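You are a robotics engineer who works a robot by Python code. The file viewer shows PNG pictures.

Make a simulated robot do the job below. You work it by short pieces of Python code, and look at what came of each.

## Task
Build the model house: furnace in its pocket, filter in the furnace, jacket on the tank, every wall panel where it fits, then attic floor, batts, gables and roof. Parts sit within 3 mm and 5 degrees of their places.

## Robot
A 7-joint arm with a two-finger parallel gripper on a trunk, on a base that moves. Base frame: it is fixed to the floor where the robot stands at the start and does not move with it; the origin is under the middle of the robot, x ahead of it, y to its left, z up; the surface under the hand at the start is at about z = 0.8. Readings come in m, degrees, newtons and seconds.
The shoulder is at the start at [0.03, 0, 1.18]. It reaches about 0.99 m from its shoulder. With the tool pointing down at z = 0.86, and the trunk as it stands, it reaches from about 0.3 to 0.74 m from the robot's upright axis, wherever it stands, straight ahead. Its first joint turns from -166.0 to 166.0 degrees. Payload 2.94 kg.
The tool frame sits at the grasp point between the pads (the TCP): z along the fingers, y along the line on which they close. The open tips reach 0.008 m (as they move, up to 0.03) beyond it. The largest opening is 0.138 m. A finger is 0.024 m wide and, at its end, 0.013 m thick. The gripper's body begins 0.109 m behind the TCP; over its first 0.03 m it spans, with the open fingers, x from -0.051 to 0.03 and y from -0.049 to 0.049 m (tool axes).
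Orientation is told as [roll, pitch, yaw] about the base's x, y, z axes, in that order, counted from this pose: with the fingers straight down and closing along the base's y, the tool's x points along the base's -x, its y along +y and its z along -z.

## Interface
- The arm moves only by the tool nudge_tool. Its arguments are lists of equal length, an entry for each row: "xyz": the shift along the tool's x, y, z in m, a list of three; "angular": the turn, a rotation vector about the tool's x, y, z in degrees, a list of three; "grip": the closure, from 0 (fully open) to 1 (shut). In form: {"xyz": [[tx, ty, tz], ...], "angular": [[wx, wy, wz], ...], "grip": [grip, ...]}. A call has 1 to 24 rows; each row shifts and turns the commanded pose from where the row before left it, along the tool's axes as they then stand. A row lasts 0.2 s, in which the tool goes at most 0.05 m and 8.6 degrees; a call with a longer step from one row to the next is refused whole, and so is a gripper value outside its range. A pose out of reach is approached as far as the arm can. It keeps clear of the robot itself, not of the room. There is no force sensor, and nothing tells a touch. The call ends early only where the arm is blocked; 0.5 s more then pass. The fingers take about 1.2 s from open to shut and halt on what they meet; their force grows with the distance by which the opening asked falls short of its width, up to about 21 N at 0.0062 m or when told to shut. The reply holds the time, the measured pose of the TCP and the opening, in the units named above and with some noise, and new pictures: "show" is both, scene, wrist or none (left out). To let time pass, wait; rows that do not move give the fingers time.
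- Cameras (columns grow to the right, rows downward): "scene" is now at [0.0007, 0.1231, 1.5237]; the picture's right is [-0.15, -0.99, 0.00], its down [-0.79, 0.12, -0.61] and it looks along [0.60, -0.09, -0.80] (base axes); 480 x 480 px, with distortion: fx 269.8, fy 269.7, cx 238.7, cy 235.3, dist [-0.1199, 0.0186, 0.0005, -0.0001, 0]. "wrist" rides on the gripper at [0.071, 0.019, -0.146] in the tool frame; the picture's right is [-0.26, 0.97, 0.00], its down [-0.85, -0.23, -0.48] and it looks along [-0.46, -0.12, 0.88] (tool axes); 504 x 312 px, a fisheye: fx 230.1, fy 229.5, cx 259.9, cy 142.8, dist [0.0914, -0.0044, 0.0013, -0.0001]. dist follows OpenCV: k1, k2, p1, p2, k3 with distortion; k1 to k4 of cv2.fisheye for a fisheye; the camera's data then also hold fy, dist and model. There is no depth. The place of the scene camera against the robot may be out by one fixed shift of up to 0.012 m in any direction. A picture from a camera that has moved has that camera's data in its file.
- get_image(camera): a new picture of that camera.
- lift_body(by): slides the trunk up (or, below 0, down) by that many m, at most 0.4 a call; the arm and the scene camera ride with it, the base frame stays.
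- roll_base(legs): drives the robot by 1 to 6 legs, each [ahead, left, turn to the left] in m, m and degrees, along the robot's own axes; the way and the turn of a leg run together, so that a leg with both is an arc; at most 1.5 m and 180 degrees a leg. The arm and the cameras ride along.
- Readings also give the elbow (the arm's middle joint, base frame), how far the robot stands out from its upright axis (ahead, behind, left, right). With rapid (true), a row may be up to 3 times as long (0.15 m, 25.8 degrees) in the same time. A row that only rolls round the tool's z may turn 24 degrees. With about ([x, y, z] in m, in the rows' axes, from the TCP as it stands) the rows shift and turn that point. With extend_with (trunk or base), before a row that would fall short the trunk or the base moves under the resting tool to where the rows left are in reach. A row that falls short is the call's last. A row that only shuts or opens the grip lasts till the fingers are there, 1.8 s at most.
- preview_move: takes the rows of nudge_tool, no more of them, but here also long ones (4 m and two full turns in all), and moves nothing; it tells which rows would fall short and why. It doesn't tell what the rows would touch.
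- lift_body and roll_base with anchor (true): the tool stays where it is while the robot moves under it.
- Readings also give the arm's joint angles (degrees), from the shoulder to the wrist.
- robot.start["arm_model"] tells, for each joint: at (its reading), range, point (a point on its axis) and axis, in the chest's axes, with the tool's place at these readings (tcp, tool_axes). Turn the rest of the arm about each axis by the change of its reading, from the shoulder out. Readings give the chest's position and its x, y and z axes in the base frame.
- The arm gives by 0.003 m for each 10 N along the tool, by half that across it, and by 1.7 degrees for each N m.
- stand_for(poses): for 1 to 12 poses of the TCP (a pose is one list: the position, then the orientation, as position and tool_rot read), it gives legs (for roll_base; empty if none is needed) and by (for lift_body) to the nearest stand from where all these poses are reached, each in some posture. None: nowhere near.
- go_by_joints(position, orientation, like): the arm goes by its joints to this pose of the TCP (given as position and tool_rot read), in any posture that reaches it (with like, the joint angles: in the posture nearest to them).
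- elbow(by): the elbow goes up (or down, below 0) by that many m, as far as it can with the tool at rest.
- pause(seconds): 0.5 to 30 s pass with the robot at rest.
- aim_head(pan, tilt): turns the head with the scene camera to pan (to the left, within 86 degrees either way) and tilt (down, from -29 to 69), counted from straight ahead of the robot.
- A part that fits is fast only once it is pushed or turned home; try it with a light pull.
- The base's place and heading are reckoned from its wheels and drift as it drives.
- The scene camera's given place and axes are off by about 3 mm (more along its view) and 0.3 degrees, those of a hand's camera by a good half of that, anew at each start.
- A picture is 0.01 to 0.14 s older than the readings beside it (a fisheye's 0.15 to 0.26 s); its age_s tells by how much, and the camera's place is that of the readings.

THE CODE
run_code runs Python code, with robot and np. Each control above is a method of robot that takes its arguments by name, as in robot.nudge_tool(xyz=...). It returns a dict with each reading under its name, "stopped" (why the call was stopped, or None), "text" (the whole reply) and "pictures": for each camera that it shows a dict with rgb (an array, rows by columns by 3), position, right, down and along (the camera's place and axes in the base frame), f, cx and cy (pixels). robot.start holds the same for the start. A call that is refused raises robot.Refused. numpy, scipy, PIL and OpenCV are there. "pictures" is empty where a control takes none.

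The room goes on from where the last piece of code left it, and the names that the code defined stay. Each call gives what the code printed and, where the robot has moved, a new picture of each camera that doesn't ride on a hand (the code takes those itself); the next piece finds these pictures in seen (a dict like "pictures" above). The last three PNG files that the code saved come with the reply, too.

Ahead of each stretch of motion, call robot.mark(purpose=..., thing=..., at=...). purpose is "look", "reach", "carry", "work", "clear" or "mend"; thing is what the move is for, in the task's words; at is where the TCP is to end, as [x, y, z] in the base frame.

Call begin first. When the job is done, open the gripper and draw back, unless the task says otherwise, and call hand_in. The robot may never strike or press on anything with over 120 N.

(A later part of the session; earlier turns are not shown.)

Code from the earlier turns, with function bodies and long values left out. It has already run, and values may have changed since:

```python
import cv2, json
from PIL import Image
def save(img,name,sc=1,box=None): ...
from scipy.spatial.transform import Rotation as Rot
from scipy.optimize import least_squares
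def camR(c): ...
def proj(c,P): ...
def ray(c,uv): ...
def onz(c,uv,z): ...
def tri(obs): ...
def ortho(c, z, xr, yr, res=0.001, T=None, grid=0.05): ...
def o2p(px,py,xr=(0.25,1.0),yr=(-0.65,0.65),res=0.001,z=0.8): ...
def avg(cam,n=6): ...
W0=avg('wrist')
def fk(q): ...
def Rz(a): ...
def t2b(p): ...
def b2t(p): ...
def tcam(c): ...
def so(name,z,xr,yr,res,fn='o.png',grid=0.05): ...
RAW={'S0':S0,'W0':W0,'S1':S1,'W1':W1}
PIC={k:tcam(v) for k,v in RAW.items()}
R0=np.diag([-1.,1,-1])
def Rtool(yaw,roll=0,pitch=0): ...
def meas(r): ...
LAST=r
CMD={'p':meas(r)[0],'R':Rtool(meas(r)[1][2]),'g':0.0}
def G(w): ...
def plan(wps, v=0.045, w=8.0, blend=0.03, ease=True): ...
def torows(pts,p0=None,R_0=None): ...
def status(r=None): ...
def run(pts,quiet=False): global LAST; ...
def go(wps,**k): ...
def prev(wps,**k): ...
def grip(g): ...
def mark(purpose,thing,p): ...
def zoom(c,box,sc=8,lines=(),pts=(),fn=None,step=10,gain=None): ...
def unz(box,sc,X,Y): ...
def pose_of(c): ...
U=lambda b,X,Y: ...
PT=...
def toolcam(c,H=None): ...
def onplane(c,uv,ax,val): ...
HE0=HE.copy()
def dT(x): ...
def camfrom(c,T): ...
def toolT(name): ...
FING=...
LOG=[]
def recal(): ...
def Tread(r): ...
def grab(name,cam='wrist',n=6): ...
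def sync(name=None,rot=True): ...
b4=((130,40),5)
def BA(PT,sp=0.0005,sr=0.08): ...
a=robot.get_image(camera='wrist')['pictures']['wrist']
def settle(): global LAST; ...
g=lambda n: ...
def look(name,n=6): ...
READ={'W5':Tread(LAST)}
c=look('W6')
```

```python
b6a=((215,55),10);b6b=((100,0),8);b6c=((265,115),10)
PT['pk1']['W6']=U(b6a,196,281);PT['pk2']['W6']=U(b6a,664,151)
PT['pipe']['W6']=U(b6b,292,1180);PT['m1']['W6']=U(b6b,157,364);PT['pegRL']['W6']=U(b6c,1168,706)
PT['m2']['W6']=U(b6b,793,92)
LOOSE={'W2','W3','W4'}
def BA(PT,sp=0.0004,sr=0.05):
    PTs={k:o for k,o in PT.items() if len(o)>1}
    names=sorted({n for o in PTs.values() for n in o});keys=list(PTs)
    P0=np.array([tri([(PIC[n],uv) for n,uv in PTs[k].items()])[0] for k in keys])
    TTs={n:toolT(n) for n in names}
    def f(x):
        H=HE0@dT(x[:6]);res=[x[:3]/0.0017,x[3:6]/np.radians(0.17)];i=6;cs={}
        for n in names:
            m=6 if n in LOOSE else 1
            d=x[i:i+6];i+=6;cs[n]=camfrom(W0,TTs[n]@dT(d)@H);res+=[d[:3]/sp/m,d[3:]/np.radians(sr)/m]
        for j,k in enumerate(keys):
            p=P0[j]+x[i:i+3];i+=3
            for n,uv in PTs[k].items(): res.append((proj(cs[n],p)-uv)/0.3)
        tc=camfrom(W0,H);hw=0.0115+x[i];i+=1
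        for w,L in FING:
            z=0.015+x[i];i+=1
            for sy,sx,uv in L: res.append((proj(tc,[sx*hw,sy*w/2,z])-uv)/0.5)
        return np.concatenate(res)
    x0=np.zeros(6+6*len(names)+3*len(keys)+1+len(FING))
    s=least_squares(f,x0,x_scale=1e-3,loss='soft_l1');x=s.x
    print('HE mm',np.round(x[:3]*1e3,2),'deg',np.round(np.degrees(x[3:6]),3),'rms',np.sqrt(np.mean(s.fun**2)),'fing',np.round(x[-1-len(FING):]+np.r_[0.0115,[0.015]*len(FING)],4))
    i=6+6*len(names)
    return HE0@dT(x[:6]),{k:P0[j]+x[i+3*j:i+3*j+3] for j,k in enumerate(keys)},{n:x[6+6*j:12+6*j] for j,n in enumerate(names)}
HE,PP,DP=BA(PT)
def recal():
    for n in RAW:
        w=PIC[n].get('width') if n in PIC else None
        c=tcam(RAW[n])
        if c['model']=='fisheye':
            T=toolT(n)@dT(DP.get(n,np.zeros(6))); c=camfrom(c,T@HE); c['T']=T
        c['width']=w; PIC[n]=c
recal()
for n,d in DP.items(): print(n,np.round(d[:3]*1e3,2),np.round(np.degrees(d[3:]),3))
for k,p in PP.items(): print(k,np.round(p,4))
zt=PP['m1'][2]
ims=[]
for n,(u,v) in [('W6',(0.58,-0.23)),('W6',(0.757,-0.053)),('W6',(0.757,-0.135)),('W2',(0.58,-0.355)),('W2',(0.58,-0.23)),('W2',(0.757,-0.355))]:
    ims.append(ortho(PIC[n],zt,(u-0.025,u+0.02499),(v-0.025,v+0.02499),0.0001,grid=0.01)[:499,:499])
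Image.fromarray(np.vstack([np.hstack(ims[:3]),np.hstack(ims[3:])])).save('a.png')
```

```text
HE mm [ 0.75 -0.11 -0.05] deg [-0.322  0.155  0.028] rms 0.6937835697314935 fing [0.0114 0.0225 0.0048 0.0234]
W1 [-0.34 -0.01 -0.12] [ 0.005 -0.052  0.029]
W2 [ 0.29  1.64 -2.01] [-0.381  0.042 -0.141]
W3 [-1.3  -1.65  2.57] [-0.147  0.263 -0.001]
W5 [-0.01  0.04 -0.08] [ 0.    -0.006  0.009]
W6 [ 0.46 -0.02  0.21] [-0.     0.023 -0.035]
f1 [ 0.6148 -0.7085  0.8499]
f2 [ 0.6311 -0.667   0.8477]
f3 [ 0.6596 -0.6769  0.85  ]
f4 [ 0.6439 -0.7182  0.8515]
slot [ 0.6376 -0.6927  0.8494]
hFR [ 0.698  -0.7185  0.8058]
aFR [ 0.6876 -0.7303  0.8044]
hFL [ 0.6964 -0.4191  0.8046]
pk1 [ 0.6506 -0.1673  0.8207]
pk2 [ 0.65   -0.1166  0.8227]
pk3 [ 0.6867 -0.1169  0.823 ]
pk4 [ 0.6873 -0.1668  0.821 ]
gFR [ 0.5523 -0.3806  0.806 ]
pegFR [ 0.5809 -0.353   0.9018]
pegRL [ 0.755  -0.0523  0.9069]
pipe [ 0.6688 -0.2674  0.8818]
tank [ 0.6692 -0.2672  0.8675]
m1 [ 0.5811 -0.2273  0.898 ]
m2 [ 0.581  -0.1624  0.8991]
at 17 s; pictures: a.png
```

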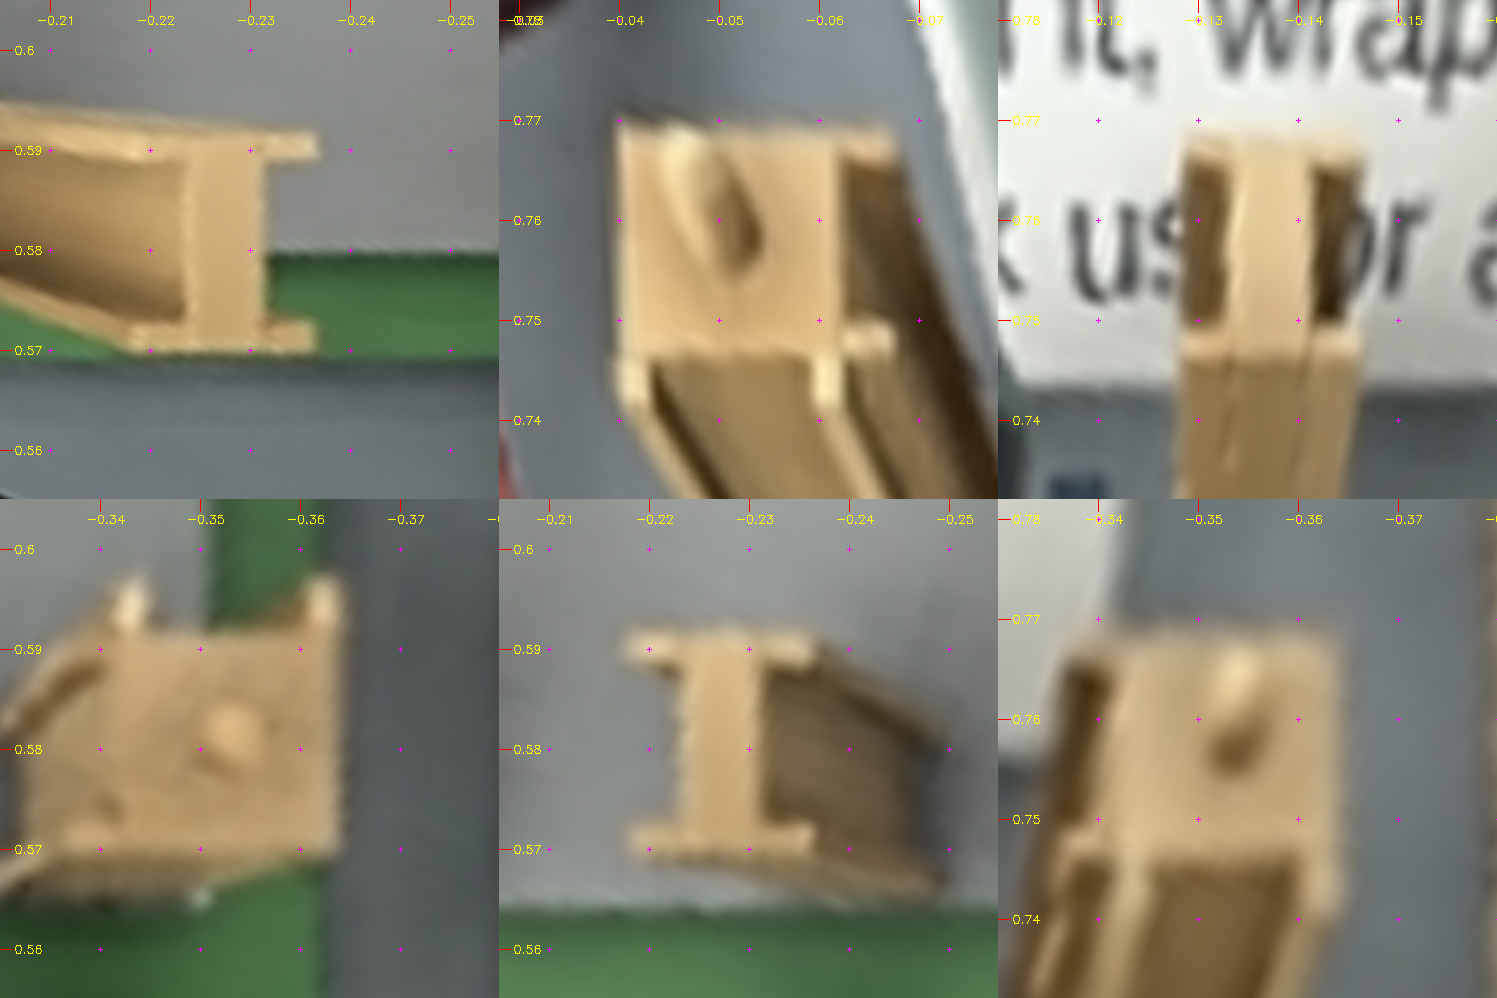

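```python
from scipy.ndimage import map_coordinates
def prism(poly,z0,z1,bottom=True,vert=True):
    P=np.array(poly,float);Q=np.roll(P,-1,0);n=len(P);z=lambda A,h:np.c_[A,np.full(n,h)]
    E=[np.stack([z(P,z1),z(Q,z1)],1)]
    if bottom:E.append(np.stack([z(P,z0),z(Q,z0)],1))
    if vert:E.append(np.stack([z(P,z0),z(P,z1)],1))
    return np.concatenate(E)
def rect(x,y,a,b): return [(x-a/2,y-b/2),(x+a/2,y-b/2),(x+a/2,y+b/2),(x-a/2,y+b/2)]
def bx(x,y,a,b,z0,z1): return ('b',np.array([x-a/2,y-b/2,z0]),np.array([x+a/2,y+b/2,z1]))
def circ(x,y,r,z,n=24):
    a=np.linspace(0,2*np.pi,n,endpoint=False);k=1/np.cos(np.pi/n)**0.66
    return prism(np.c_[x+r*k*np.cos(a),y+r*k*np.sin(a)],z,z,False,False)
def sil(x,y,r,z0,z1,cam):
    d=np.array([cam[0]-x,cam[1]-y]);D=np.linalg.norm(d);a0=np.arctan2(d[1],d[0]);da=np.arccos(min(r/D,1))
    return np.array([[[x+r*np.cos(a),y+r*np.sin(a),z] for z in(z0,z1)] for a in(a0-da,a0+da)])
class Obj:
    def __init__(s,name,geo,**p):
        s.name=name;s.geo=geo;s.p=dict(x=0,y=0,z=0,yaw=0,roll=0,pitch=0);s.p.update(p);s.held=False
    def T(s,p=None):
        p=p or s.p;T=np.eye(4);T[:3,:3]=Rot.from_euler('xyz',[p['roll'],p['pitch'],p['yaw']],degrees=True).as_matrix();T[:3,3]=p['x'],p['y'],p['z'];return T
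    def setT(s,T):
        e=Rot.from_matrix(T[:3,:3]).as_euler('xyz',degrees=True);s.p.update(x=T[0,3],y=T[1,3],z=T[2,3],roll=e[0],pitch=e[1],yaw=e[2])
    def world(s,Tt,p=None): return (Tt@F0@s.T(p)) if s.held else s.T(p)
    def copy(s,name=None):
        o=Obj(name or s.name,s.geo,**s.p);o.held=s.held;return o
F0=np.diag([-1.,1,-1,1])  # 'upright' hand frame: equals the table axes at yaw 0
def ap(T,P): return P@T[:3,:3].T+T[:3,3]
def hit(sol,o,P,eps=0.0004):
    d=P-o
    if sol[0]=='b':
        lo,hi=sol[1]+eps,sol[2]-eps
        with np.errstate(divide='ignore',invalid='ignore'): a=(lo-o)/d;b=(hi-o)/d
        t0=np.minimum(a,b).max(1);t1=np.maximum(a,b).min(1);return (t0<t1)&(t0<1)&(t1>0)
    if sol[0]=='h':
        N,D=sol[1],sol[2]-eps; den=d@N.T; num=D-o@N.T
        with np.errstate(divide='ignore',invalid='ignore'): t=num/den
        t0=np.where(den<0,t,-1e9).max(1);t1=np.where(den>0,t,1e9).min(1);return (t0<t1)&(t0<1)&(t1>0)
    _,x,y,r,z0,z1=sol;r=r-eps;oc=o[:2]-[x,y];A=(d[:,:2]**2).sum(1)+1e-15;B=d[:,:2]@oc;C=oc@oc-r*r;disc=B*B-A*C;q=np.sqrt(np.maximum(disc,0))
    a=(z0+eps-o[2])/d[:,2];b=(z1-eps-o[2])/d[:,2]
    t0=np.maximum((-B-q)/A,np.minimum(a,b));t1=np.minimum((-B+q)/A,np.maximum(a,b));return (disc>0)&(t0<t1)&(t0<1)&(t1>0)
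from scipy.spatial import ConvexHull
def hull(P):
    e=ConvexHull(np.array(P)).equations;return ('h',e[:,:3],-e[:,3])
def tipz(w): return float(np.interp(w,[0,0.03,0.05,0.0685,0.0845,0.11,0.138],[0.029,0.030,0.029,0.027,0.025,0.018,0.008]))
def gripper_solids(w):
    S=[];t=tipz(w);h=w/2
    for s in(-1,1):
        S.append(hull([(x,s*y,z) for x in(-0.0135,0.0135) for y,z in((h-0.001,t),(h+0.013,t),(h-0.001,t-0.08),(h+0.026,t-0.03),(h+0.03,t-0.09))]))
        S.append(hull([(x,s*y,z) for x in(-0.016,0.016) for y,z in((h,t-0.07),(h+0.028,t-0.07),(0.017,-0.112),(0.048,-0.112))]))
    return S
def bodymask(uv): return uv[:,1]>np.interp(uv[:,0],[0,55,85,145,330,420,504],[330,305,263,254,229,216,300])
def samples(c,objs,step=2.5,margin=3):
    Tt=c.get('T',np.eye(4));cam=np.array(c['position']);out=[];sols=[];allP=[]
    for o in objs:
        W=o.world(Tt);cl=ap(np.linalg.inv(W),cam);E,S=o.geo(o.p,cl);sols.append((np.linalg.inv(W),cl,S))
        Ew=ap(W,E);uv=proj(c,Ew);L=np.minimum(np.linalg.norm(uv[:,0]-uv[:,1],axis=1),400)
        idx=[];ts=[]
        for i,l in enumerate(L):
            if l<1.2: continue
            n=max(1,int(l/step));m=min(0.5,1.0/l) if l>4 else 0.0;idx+=[i]*n;ts+=list(m+(1-2*m)*(np.arange(n)+0.5)/n)
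        idx=np.array(idx,int);ts=np.array(ts);P=Ew[idx,0]+ts[:,None]*(Ew[idx,1]-Ew[idx,0]);D=Ew[idx,1]-Ew[idx,0]
        out.append([idx,ts,P,D/np.linalg.norm(D,axis=1,keepdims=True)])
    if c['model']=='fisheye': Ti=np.linalg.inv(Tt);sols.append((Ti,ap(Ti,cam),gripper_solids(c['width'] or 0.138)))
    H,Wd=c['rgb'].shape[:2];res=[]
    for idx,ts,P,D in out:
        uv=proj(c,P);ok=(uv[:,0]>margin)&(uv[:,0]<Wd-1-margin)&(uv[:,1]>margin)&(uv[:,1]<H-1-margin)&(((P-cam)@c['along'])>0.01)
        if c['model']=='fisheye': ok&=~bodymask(uv)
        for Wi,cl,S in sols:
            k=np.nonzero(ok)[0]
            if not len(k):break
            Pl=ap(Wi,P[k]);h=np.zeros(len(k),bool)
            for s in S: h|=hit(s,cl,Pl)
            ok[k[h]]=False
        t=proj(c,P+D*1e-4)-uv;t/=np.linalg.norm(t,axis=1,keepdims=True)+1e-12
        res.append(dict(idx=idx[ok],t=ts[ok],P=P[ok],uv=uv[ok],tan=t[ok],n=np.c_[-t[ok,1],t[ok,0]]))
    return res
def search(c,s,R=1.5,thr=5):
    if not len(s['uv']): return np.zeros(0),np.zeros(0)
    ss=np.arange(-R-1,R+1.01,0.25);im=c['rgb'].astype(np.float32);pr=0
    for a in(-0.8,0,0.8):
        q=s['uv'][:,None]+ss[None,:,None]*s['n'][:,None]+a*s['tan'][:,None]
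        pr=pr+cv2.remap(im,q[...,0].astype(np.float32),q[...,1].astype(np.float32),cv2.INTER_CUBIC,borderMode=cv2.BORDER_REPLICATE)/3
    g=np.sqrt(((pr[:,4:]-pr[:,:-4])**2).mean(2));s2=ss[2:-2]
    pk=np.zeros_like(g,bool);pk[:,1:-1]=(g[:,1:-1]>=g[:,:-2])&(g[:,1:-1]>g[:,2:]);pk&=np.abs(s2)<=R
    sc=np.where(pk,np.sqrt(g)*np.exp(-0.5*(s2/(R*0.7))**2),0);j=np.clip(sc.argmax(1),1,len(s2)-2);i=np.arange(len(j))
    a,b,d=g[i,j-1],g[i,j],g[i,j+1];off=s2[j]+0.25*np.clip(0.5*(a-d)/(a-2*b+d-1e-9),-1,1)
    w=np.where((sc[i,j]>0)&(b>thr),np.minimum(b/20,1),0)
    return off,w
def setcam(n):
    c=PIC[n];T=toolT(n)@dT(DP.get(n,np.zeros(6)));c=camfrom(c,T@HE);c['T']=T;PIC[n]=c
def fit(views,free,Rs=(2,1.3,1),he=False,dp=(),sp=0.0004,sr=0.05,quiet=False,use=None):
    # views: {picture:[objects]}, free: list of (object or list of objects sharing it, key, prior sigma)
    global HE
    free=[(o if isinstance(o,(list,tuple)) else [o],k,s) for o,k,s in free]
    pri=np.array([o[0].p[k] for o,k,s in free],float);sig=np.array([s for o,k,s in free],float)
    act={id(a) for o,k,s in free for a in o}
    for R in Rs:
        data=[]
        for n,objs in views.items():
            for o,s in zip(objs,samples(PIC[n],objs)):
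                if not(id(o) in act or (use is not None and o in use)): continue
                off,w=search(PIC[n],s,R);k=w>0
                if k.sum(): data.append((n,o,s['idx'][k],s['t'][k],(s['uv']+off[:,None]*s['n'])[k],s['n'][k],np.sqrt(w[k])))
        base={n:toolT(n) for n in views if PIC[n]['model']=='fisheye'}
        D=np.linalg.inv(HE0)@HE;h0=np.r_[D[:3,3],Rot.from_matrix(D[:3,:3]).as_rotvec()]
        x0=np.r_[[o[0].p[k] for o,k,s in free],h0 if he else [],np.concatenate([DP.get(n,np.zeros(6)) for n in dp]) if dp else []]
        xs=np.r_[np.minimum(sig,[1 if k in('yaw','roll','pitch') else 0.003 for o,k,s in free]),[1e-3]*(len(x0)-len(free))]
        def f(x,parts=False):
            ps={};i=len(free);pr=[(x[:i]-pri)/sig]
            for (os_,k,s),v in zip(free,x):
                for o in os_: ps.setdefault(id(o),dict(o.p))[k]=v
            H=HE
            if he:
                H=HE0@dT(x[i:i+6]);pr+=[x[i:i+3]/0.0017,x[i+3:i+6]/np.radians(0.17)];i+=6
                tc=camfrom(W0,H)
                for (w,L),z in zip(FING,(0.0225,0.0048,0.0234)):
                    r=np.array([proj(tc,[sx*0.0114,sy*w/2,z])-uv for sy,sx,uv in L]);pr.append(r.ravel()/0.5)
            d={n:DP.get(n,np.zeros(6)) for n in base}
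            for n in dp:
                m=6 if n in LOOSE else 1;d[n]=x[i:i+6];pr+=[x[i:i+3]/sp/m,x[i+3:i+6]/np.radians(sr)/m];i+=6
            res=[]
            for n,o,idx,t,tg,nn,w in data:
                if n in base: Tt=base[n]@dT(d[n]);c=camfrom(PIC[n],Tt@H)
                else: Tt=np.eye(4);c=PIC[n]
                p=ps.get(id(o),o.p);W=o.world(Tt,p);E,_=o.geo(p,ap(np.linalg.inv(W),np.array(c['position'])))
                r=((proj(c,ap(W,E[idx,0]+t[:,None]*(E[idx,1]-E[idx,0])))-tg)*nn).sum(1)
                res.append(r if parts else np.sign(r)*np.sqrt(np.log1p((r/0.4)**2))*w*0.5)
            return res if parts else np.concatenate(res+pr)
        s=least_squares(f,x0,x_scale=xs,max_nfev=8,diff_step=None);x=s.x;parts=f(x,True)
        for (os_,k,_),v in zip(free,x):
            for o in os_: o.p[k]=float(v)
        i=len(free)
        if he: HE=HE0@dT(x[i:i+6]);hx=x[i:i+6];i+=6
        for n in dp: DP[n]=x[i:i+6].copy();i+=6
        for n in (PIC if he else views):
            if PIC[n]['model']=='fisheye': setcam(n)
    sd=np.sqrt(np.diag(np.linalg.pinv(s.jac.T@s.jac)))
    if not quiet:
        last=None
        for (os_,k,_),v,e in zip(free,x,sd):
            if os_[0] is not last: print(('\n' if last else '')+os_[0].name+':',end=' ');last=os_[0]
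            print('%s=%.2f(%.2f)'%((k,v,e) if k in('yaw','roll','pitch') else (k,v*1e3,e*1e3)),end=' ')
        print()
        if he: print('HE',np.round(hx[:3]*1e3,2),np.round(np.degrees(hx[3:]),3))
        for n in dp: print(' dp',n,np.round(DP[n][:3]*1e3,2),np.round(np.degrees(DP[n][3:]),3))
        print(' '.join('%s/%s:%d,%.2f'%(d[0],d[1].name,len(r),np.median(np.abs(r))) for d,r in zip(data,parts)))
COL=[(255,0,0),(0,255,0),(0,255,255),(255,0,255),(255,255,0),(255,128,0)]
def show(n,objs,box=(0,0,504,280),sc=3,fn='a.png',step=1.5):
    c=PIC[n];im=zoom(c,box,sc,step=20 if sc<6 else 10)
    for j,s in enumerate(samples(c,objs,step=step,margin=0)):
        for uv in s['uv']:
            q=(uv-box[:2]+0.5)*sc-0.5
            if -5<q[0]<im.shape[1]+5 and -5<q[1]<im.shape[0]+5: cv2.circle(im,tuple(int(a) for a in np.round(q*16)),14 if sc>3 else 8,COL[j%6],-1,cv2.LINE_AA,4)
    if fn: Image.fromarray(im).save(fn)
    return im
def g_house(p,cam):
    E=[];S=[];zs=0;zt=p['H'];c=p['core']/2;l=p['lip'];g=p['gr']/2;m=p['mc']/2;a,b=p['a'],p['b']
    for sx in(-1,1):
        for sy in(-1,1):
            poly=np.array([(c,c),(-c-l,c),(-c-l,g),(-c,g),(-c,-g),(-c-l,-g),(-c-l,-c),(-c,-c),(-c,-c-l),(-g,-c-l),(-g,-c),(g,-c),(g,-c-l),(c,-c-l)])*[sx,sy]+[sx*a,sy*b]
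            E.append(prism(poly,zs,zt));S.append(bx(sx*a,sy*b,2*c,2*c,zs,zt));S.append(('c',sx*a,sy*b,0.003,zt,zt+0.01))
            for q in(-1,1): S+=[bx(sx*(a-c-l/2),sy*b+q*(c+g)/2,l+0.001,c-g,zs,zt),bx(sx*a+q*(c+g)/2,sy*(b-c-l/2),c-g,l+0.001,zs,zt)]
    for x,y in((-a,p['f1']),(-a,p['f2']),(a,p['r1']),(a,p['r2'])):
        poly=np.array([(c,m+l),(g,m+l),(g,m),(-g,m),(-g,m+l),(-c,m+l),(-c,-m-l),(-g,-m-l),(-g,-m),(g,-m),(g,-m-l),(c,-m-l)])+[x,y]
        E.append(prism(poly,zs,zt));S+=[bx(x,y,2*c,2*m,zs,zt)]+[bx(x+q*(c+g)/2,y,c-g,2*(m+l),zs,zt) for q in(-1,1)]
    E.append(prism(rect(0,0,p['sa'],p['sb']),0,0,False,False));S.append(bx(0,0,p['sa'],p['sb'],-0.02,0))
    E.append(prism(rect(0,0,p['ga'],p['gb']),0,p['gz'],False,False))
    w=p['pw'];E.append(prism(rect(p['px'],p['py'],p['pa']+2*w,p['pb']+2*w),0,p['ph'],vert=False));E.append(prism(rect(p['px'],p['py'],p['pa'],p['pb']),0,p['ph'],vert=False))
    for q in(-1,1): S+=[bx(p['px']+q*(p['pa']+w)/2,p['py'],w,p['pb']+2*w,0,p['ph']),bx(p['px'],p['py']+q*(p['pb']+w)/2,p['pa']+2*w,w,0,p['ph'])]
    E+=[circ(p['tx'],p['ty'],p['tr'],0),circ(p['tx'],p['ty'],p['tr'],p['th']),sil(p['tx'],p['ty'],p['tr'],0,p['th'],cam)];S.append(('c',p['tx'],p['ty'],p['tr'],0,p['th']))
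    return np.concatenate(E),S
house=Obj('house',g_house,x=0.669,y=-0.202,z=0.818,yaw=-0.1,H=0.08,core=0.022,lip=0.005,gr=0.016,mc=0.008,a=0.088,b=0.151,f1=0.0396,f2=-0.0253,r1=0.0648,r2=-0.066,sa=0.2,sb=0.325,ga=0.235,gb=0.36,gz=-0.012,px=-0.0003,py=0.060,pa=0.034,pb=0.048,pw=0.003,ph=0.005,tx=0,ty=-0.0653,tr=0.014,th=0.048)
def g_furn(p,cam):
    return np.concatenate([prism(rect(0,0,p['a'],p['b']),0,p['h']),prism(rect(0,0,p['sa'],p['sb']),0,p['h'],False,False)]),[bx(0,0,p['a'],p['b'],0,p['h'])]
furnH=Obj('furnH',g_furn,x=0.0005,y=0,z=-0.0605,a=0.030,b=0.045,h=0.05,sa=0.009,sb=0.036);furnH.held=True
PIC['W1']['width']=PIC['W2']['width']=0.138;PIC['W3']['width']=0.0845
show('W6',[house,furnH],(80,0,420,240),4,'a.png');show('W1',[house],(95,25,310,195),6,'b.png');show('W2',[house],(200,0,470,195),5,'c.png')
```

```text
at 17 s; pictures: a.png, b.png, c.png
```

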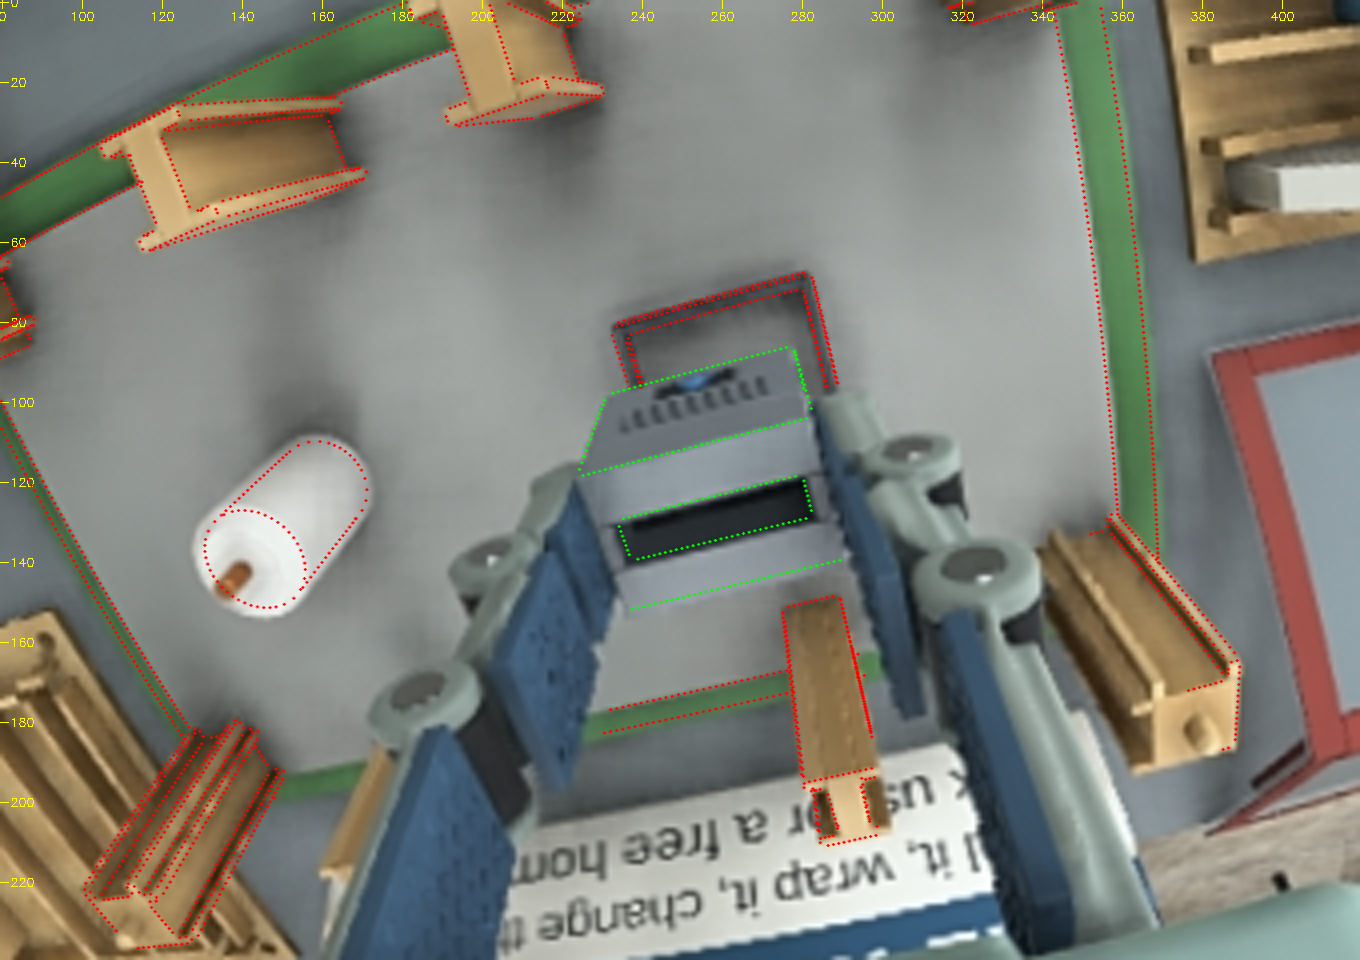

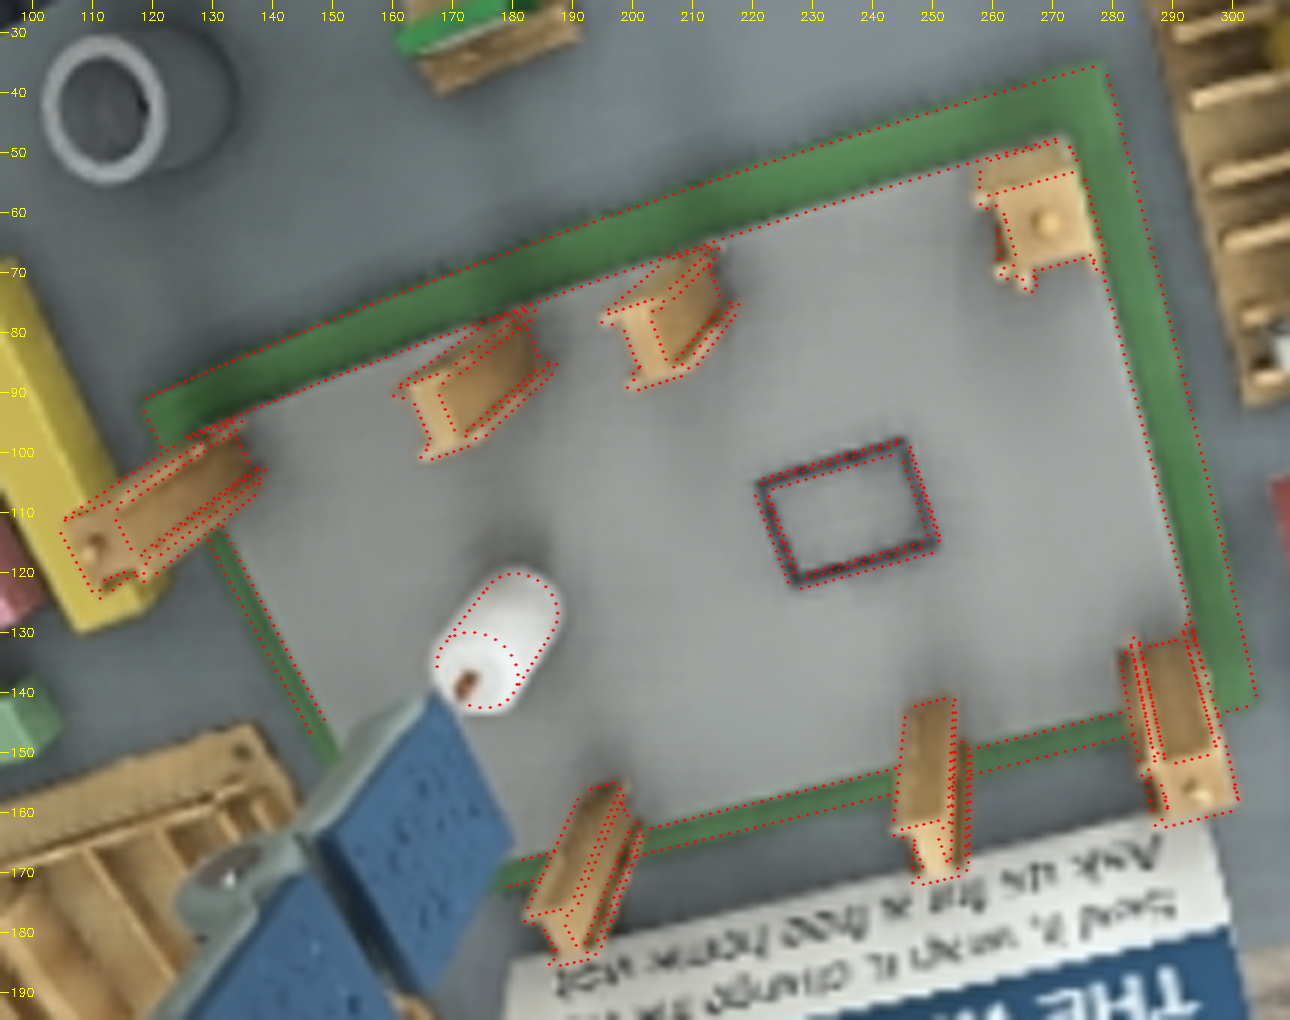

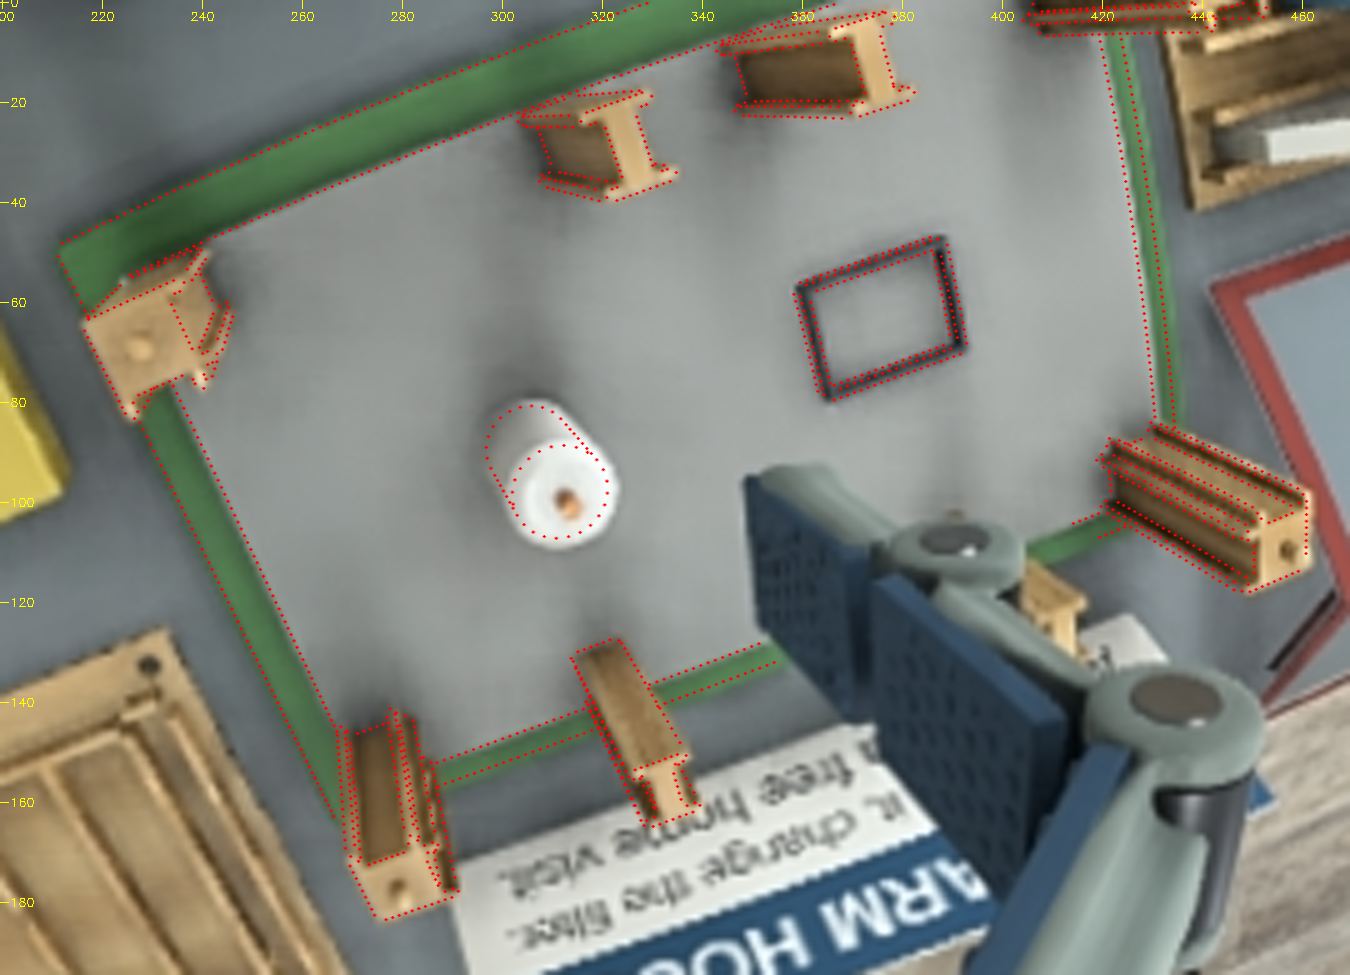

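```python
house.p.update(tr=0.015,th=0.048)
furnH.p.update(x=0.001,a=0.032)
HF=[(house,k,0.005) for k in 'x y z H a b f1 f2 r1 r2 sa sb ga gb gz px py tx ty tr th'.split()]+[(house,'yaw',1)]+[(house,k,0.001) for k in 'core lip gr mc pa pb pw ph'.split()]
FF=[(furnH,'x',0.002),(furnH,'y',0.0005),(furnH,'z',0.002),(furnH,'yaw',0.5),(furnH,'a',0.003),(furnH,'b',0.0005),(furnH,'h',0.001),(furnH,'sa',0.002),(furnH,'sb',0.002)]
import time;t0=time.time()
fit({'W1':[house],'W2':[house],'W6':[house,furnH]},HF+FF,he=True,dp=('W1','W2','W6'))
print(time.time()-t0)
show('W6',[house,furnH],(100,0,330,170),6,'a.png')
print(np.round(furnH.world(PIC['W6']['T']),4), ap(house.T(),np.array([house.p['px'],house.p['py'],0])))
```

```text
house: x=667.96(0.48) y=-202.21(0.46) z=818.45(0.98) H=80.23(0.34) a=87.45(0.24) b=150.07(0.41) f1=39.97(0.21) f2=-25.10(0.20) r1=64.54(0.23) r2=-65.27(0.27) sa=199.60(0.57) sb=325.88(0.92) ga=234.14(0.70) gb=356.29(1.10) gz=-8.05(0.54) px=0.01(0.18) py=59.61(0.21) tx=0.11(0.18) ty=-65.22(0.29) tr=15.96(0.13) th=49.72(0.54) yaw=0.06(0.11) core=21.93(0.11) lip=4.86(0.09) gr=16.10(0.12) mc=8.01(0.16) pa=33.24(0.34) pb=46.63(0.32) pw=3.60(0.17) ph=2.04(0.47) 
furnH: x=1.20(0.62) y=-0.09(0.24) z=-59.99(1.44) yaw=0.25(0.34) a=31.50(0.41) b=45.02(0.39) h=49.93(0.80) sa=9.78(0.25) sb=37.68(0.58) 
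HE [1.26 0.37 0.01] [-0.158  0.014 -0.106]
 dp W1 [-0.78  0.12 -0.44] [-0.001 -0.063  0.022]
 dp W2 [-0.39  2.1  -0.94] [-0.33   0.132 -0.075]
 dp W6 [ 0.79 -0.16  0.47] [ 0.022  0.048 -0.038]
W1/house:920,0.21 W2/house:1041,0.19 W6/house:1392,0.18 W6/furnH:114,0.16
21.6961772441864
[[ 1.000e+00 -8.000e-04  3.500e-03  6.733e-01]
 [ 8.000e-04  1.000e+00 -3.200e-03 -1.474e-01]
 [-3.500e-03  3.200e-03  1.000e+00  8.527e-01]
 [ 0.000e+00  0.000e+00  0.000e+00  1.000e+00]] [ 0.66791103 -0.14260013  0.81845454]
at 17 s; pictures: a.png
```

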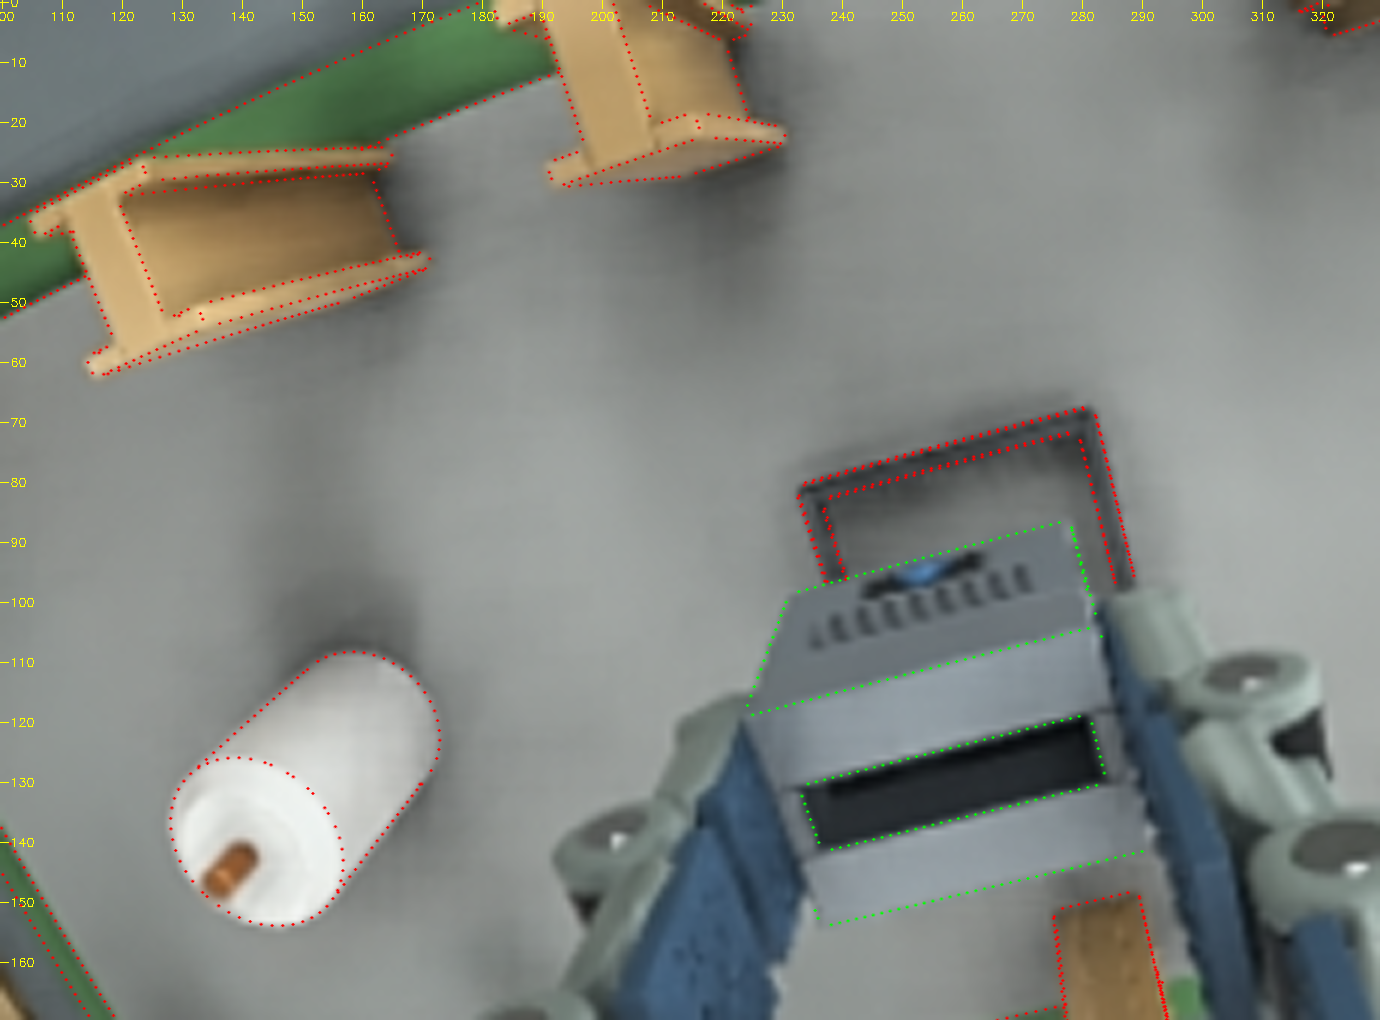

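```python
house.p.update(a=0.0875,b=0.150,H=0.080,core=0.022,lip=0.005,gr=0.016,mc=0.008,f1=0.040,f2=-0.025,r1=0.065,r2=-0.065,px=0,py=0.060,tx=0,ty=-0.065,tr=0.016,th=0.050,pa=0.0345,pb=0.048,pw=0.003,ph=0.003)
CMD['R']=Rot.from_euler('xyz',[-0.16,0,-0.43],degrees=True).as_matrix()@CMD['R'];CMD['p']=PIC['W6']['T'][:3,3].copy()
def rel(d,dyaw=0,g=None): return (CMD['p']+np.array(d),Rz(dyaw)@CMD['R'],g)
go([rel((-0.0054,0.0048,-0.018)),rel((-0.0054,0.0048,-0.0265))],v=0.02)
c=look('W7')
HP=[(house,k,0.002) for k in 'xyz']+[(house,'yaw',0.3)]
def relfit(n,objs,free=(),use=None,Rs=(2.5,1.5,1)):
    # the picture's pose is fitted to the known house, so that hand and house are measured in one view
    fit({n:objs},list(free),dp=(n,),use=use or [house],sp=0.0008,sr=0.1,Rs=Rs)
relfit('W7',[house,furnH],[(furnH,'x',0.001),(furnH,'y',0.0005),(furnH,'yaw',0.5)])
print(np.round(furnH.world(PIC['W7']['T']),4), ap(house.T(),np.array([house.p['px'],house.p['py'],0])))
show('W7',[house,furnH],(205,60,315,170),9,'a.png');zoom(c,(205,60,315,170),9,fn='b.png')
```

```text
t 17.9 p [ 0.666  -0.1413  0.8868] err_mm [-0.9  1.3  0.6] rot [ 0.1  0.2 -0.1] cmd [-0.16  0.   -0.43] w 0.0452 q [-9.0, 38.7, -5.2, 109.9, 6.3, 31.8, -1.3] trunk [-0.4, 0.054] stop None
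W7 T [ 0.6676 -0.1434  0.8862] [ 0.12  0.23 -0.2 ] read-pic [ 1.67  2.18 -0.82  0.02 -0.13 -0.2 ] w 0.0452
furnH: x=1.18(0.08) y=-0.10(0.15) yaw=0.42(0.31) 
 dp W7 [0.57 0.   0.14] [0.007 0.006 0.003]
W7/house:1529,0.22 W7/furnH:120,0.15
[[ 1.     -0.0037  0.0042  0.668 ]
 [ 0.0037  1.     -0.002  -0.1434]
 [-0.0042  0.002   1.      0.826 ]
 [ 0.      0.      0.      1.    ]] [ 0.66789593 -0.14220956  0.81845454]
at 18 s; pictures: scene, a.png, b.png
```

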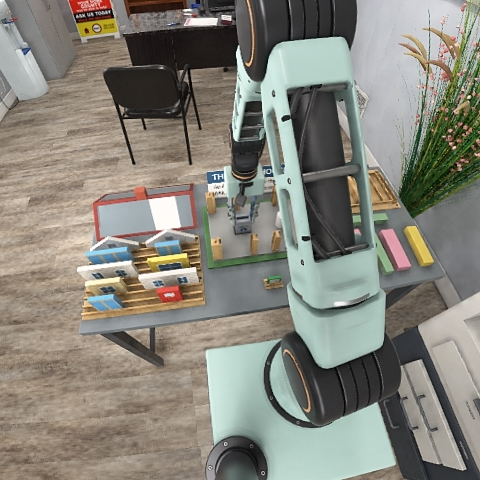

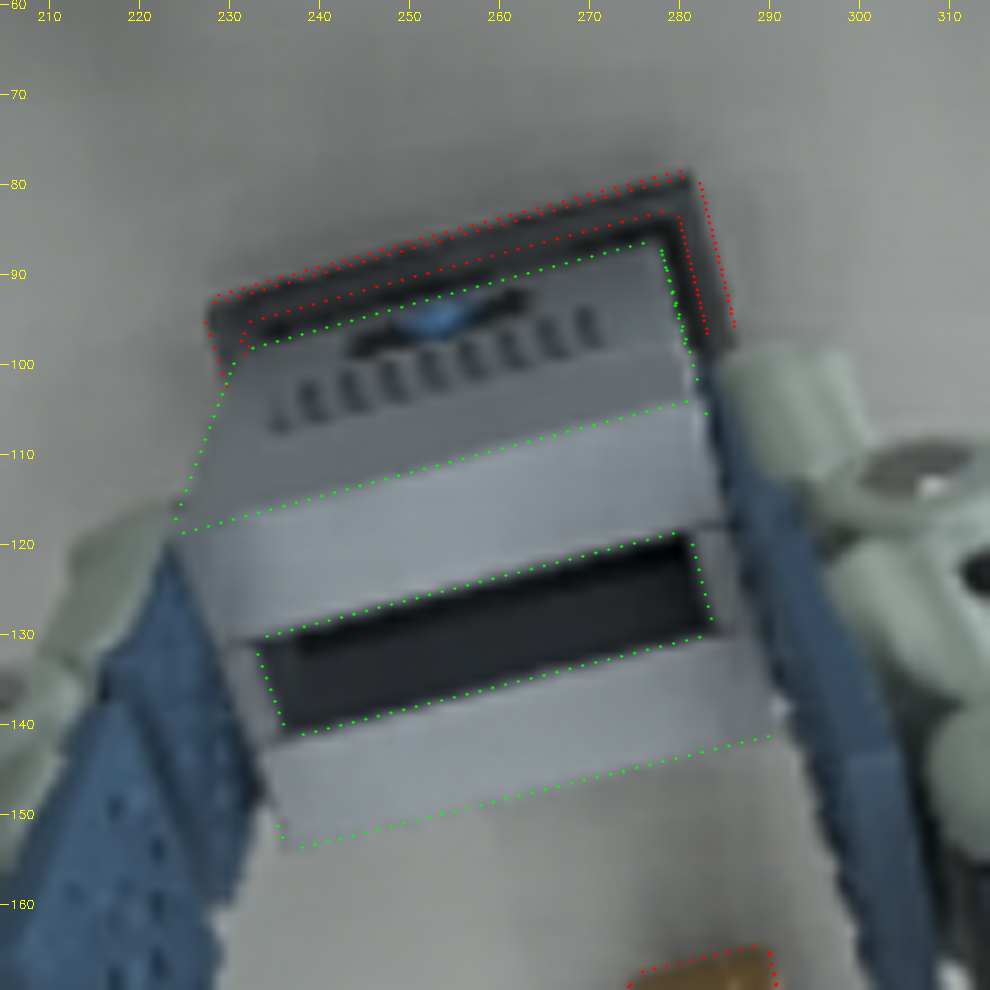

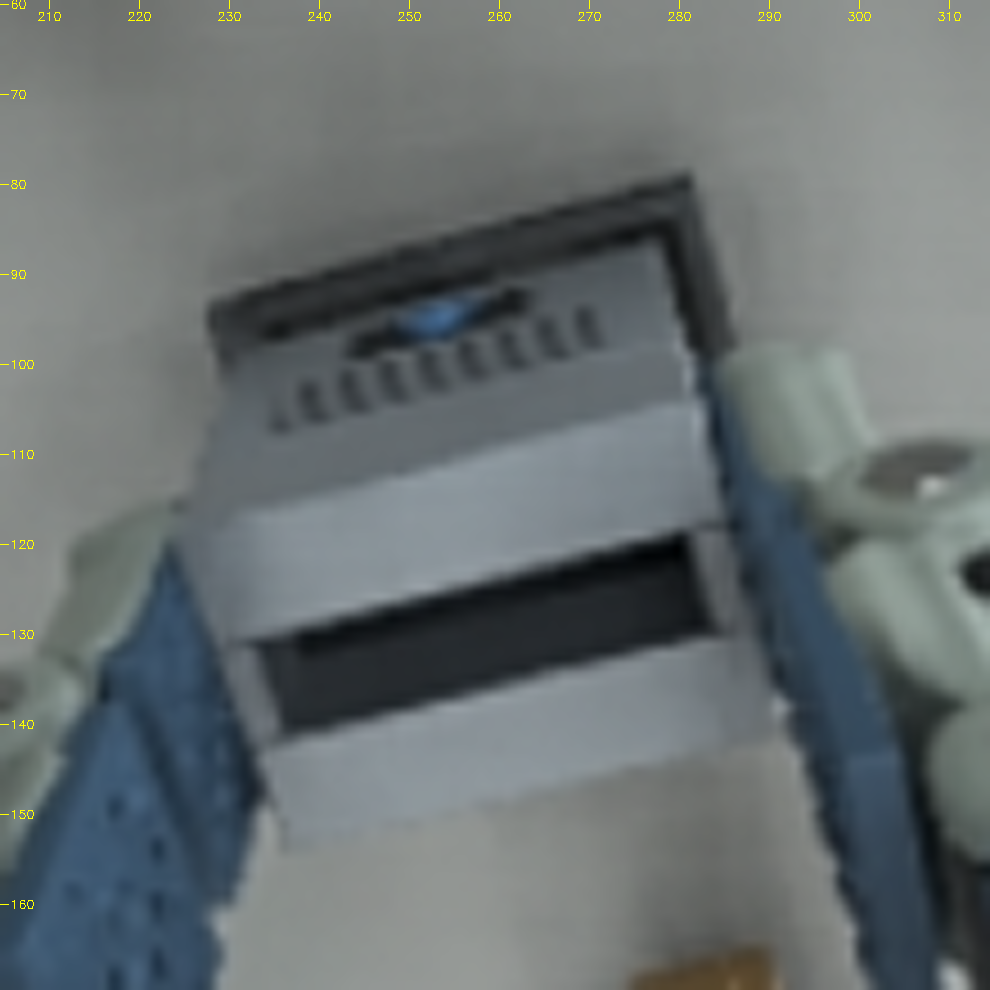

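```python
go([rel((0,0.0009,-0.003)),rel((0,0.0009,-0.008))],v=0.005)
c=look('W8')
relfit('W8',[house,furnH],[(furnH,'x',0.001),(furnH,'y',0.0005),(furnH,'z',0.002),(furnH,'yaw',0.5)])
print(np.round(furnH.world(PIC['W8']['T']),4))
zoom(c,(205,60,315,170),9,fn='b.png')
```

```text
t 19.3 p [ 0.6654 -0.1415  0.8783] err_mm [-1.5  0.3  0.1] rot [ 0.2  0.  -0.1] cmd [-0.16  0.   -0.43] w 0.0452 q [-9.0, 39.6, -5.0, 110.1, 6.4, 30.8, -1.2] trunk [-0.4, 0.054] stop None
W8 T [ 0.6666 -0.1417  0.8792] [ 0.07  0.13 -0.15] read-pic [ 1.08  0.32  0.92 -0.03  0.07 -0.05] w 0.0452
furnH: x=1.13(0.33) y=-0.10(0.16) z=-59.84(0.76) yaw=0.54(0.33) 
 dp W8 [ 0.67 -0.72  0.63] [-0.046  0.083  0.048]
W8/house:1550,0.23 W8/furnH:109,0.14
[[ 1.     -0.0058  0.0038  0.6668]
 [ 0.0059  1.     -0.002  -0.1424]
 [-0.0037  0.002   1.      0.8187]
 [ 0.      0.      0.      1.    ]]
at 20 s; pictures: scene, b.png
```

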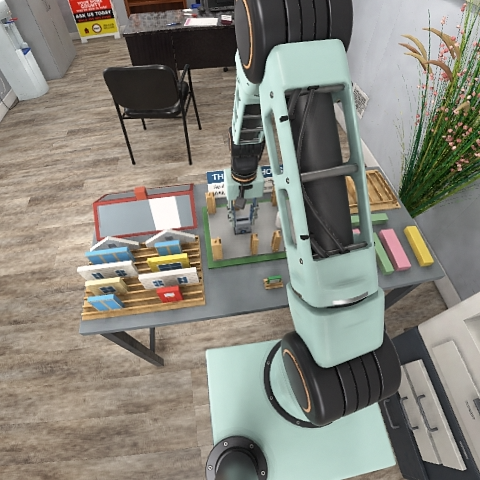

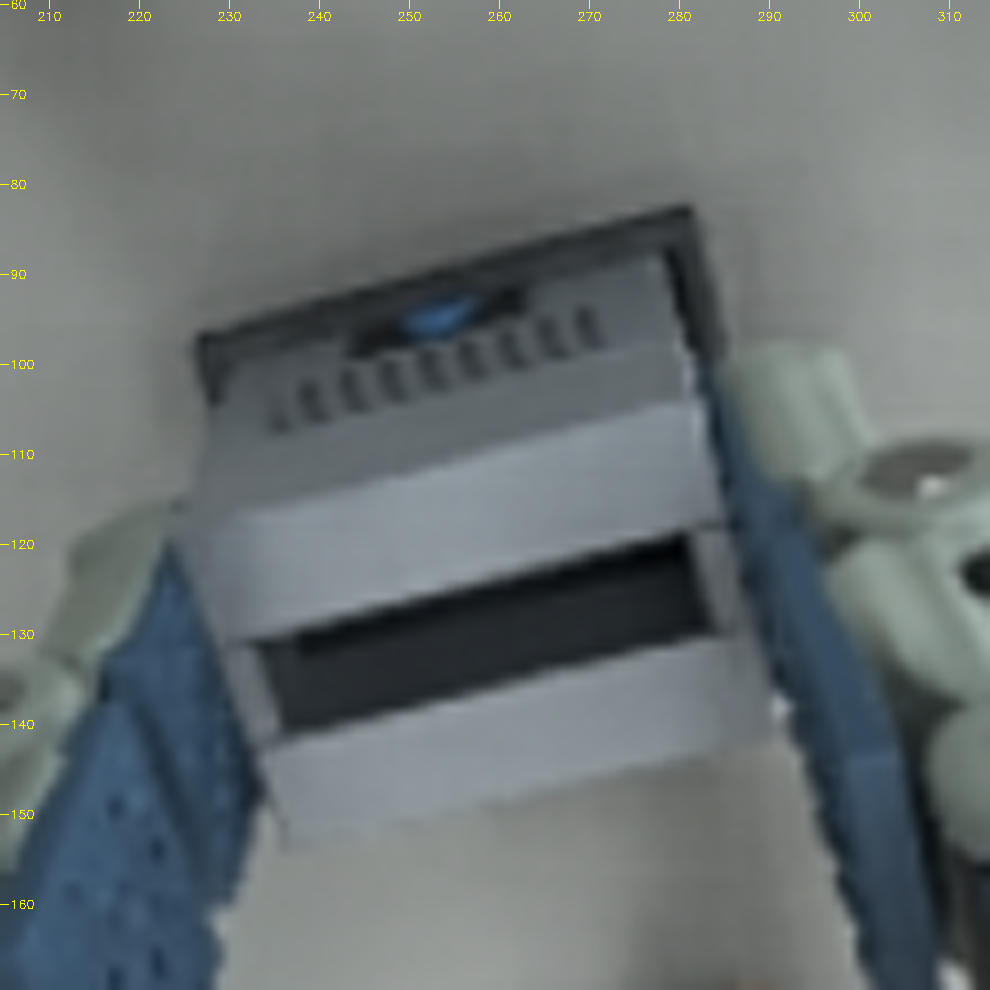

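```python
furn=furnH.copy('furn');furn.held=False;furn.setT(furnH.world(PIC['W8']['T']));furn.p.update(z=house.p['z'],roll=0,pitch=0,a=0.032,sa=0.010,sb=0.038)
print([np.round(onz(PIC['W1'],(173,28),z),4) for z in (0.83,0.84,0.85)], np.round(onz(PIC['W1'],(176.5,28),0.803),4))
mark('clear','furnace',(0.667,-0.142,0.96))
grip(G(0.060))
mark('reach','filter',(0.472,-0.2,0.86))
go([rel((0,0,0.085),0),((0.49,-0.195,0.96),75,G(0.04)),((0.472,-0.2,0.915),90,G(0.035))],blend=0.04)
c=look('W9')
save(c['rgb'],'a.png',3)
```

```text
[array([ 0.4794, -0.1998,  0.83  ]), array([ 0.4805, -0.1963,  0.84  ]), array([ 0.4816, -0.1928,  0.85  ])] [ 0.479  -0.2027  0.803 ]
t 20.4 p [ 0.6655 -0.1414  0.8783] err_mm [-1.4  0.4  0.1] rot [ 0.1  0.2 -0.1] cmd [-0.16  0.   -0.43] w 0.0605 q [-9.0, 39.6, -5.0, 110.0, 6.4, 30.8, -1.2] trunk [-0.4, 0.054] stop None
t 23.9 p [ 0.4708 -0.1996  0.9176] err_mm [-1.2  0.4  2.6] rot [ 0.  -0.2 90.1] cmd [ 0.  0. 90.] w 0.0355 q [14.3, 16.8, 10.1, 146.8, -9.5, 16.9, -86.6] trunk [-0.4, 0.054] stop None
W9 T [ 0.4727 -0.1988  0.9156] [ 0.13 -0.1  90.04] read-pic [ 0.82  1.52 -2.11  0.13  0.    0.04] w 0.0355
at 24 s; pictures: scene, a.png
```

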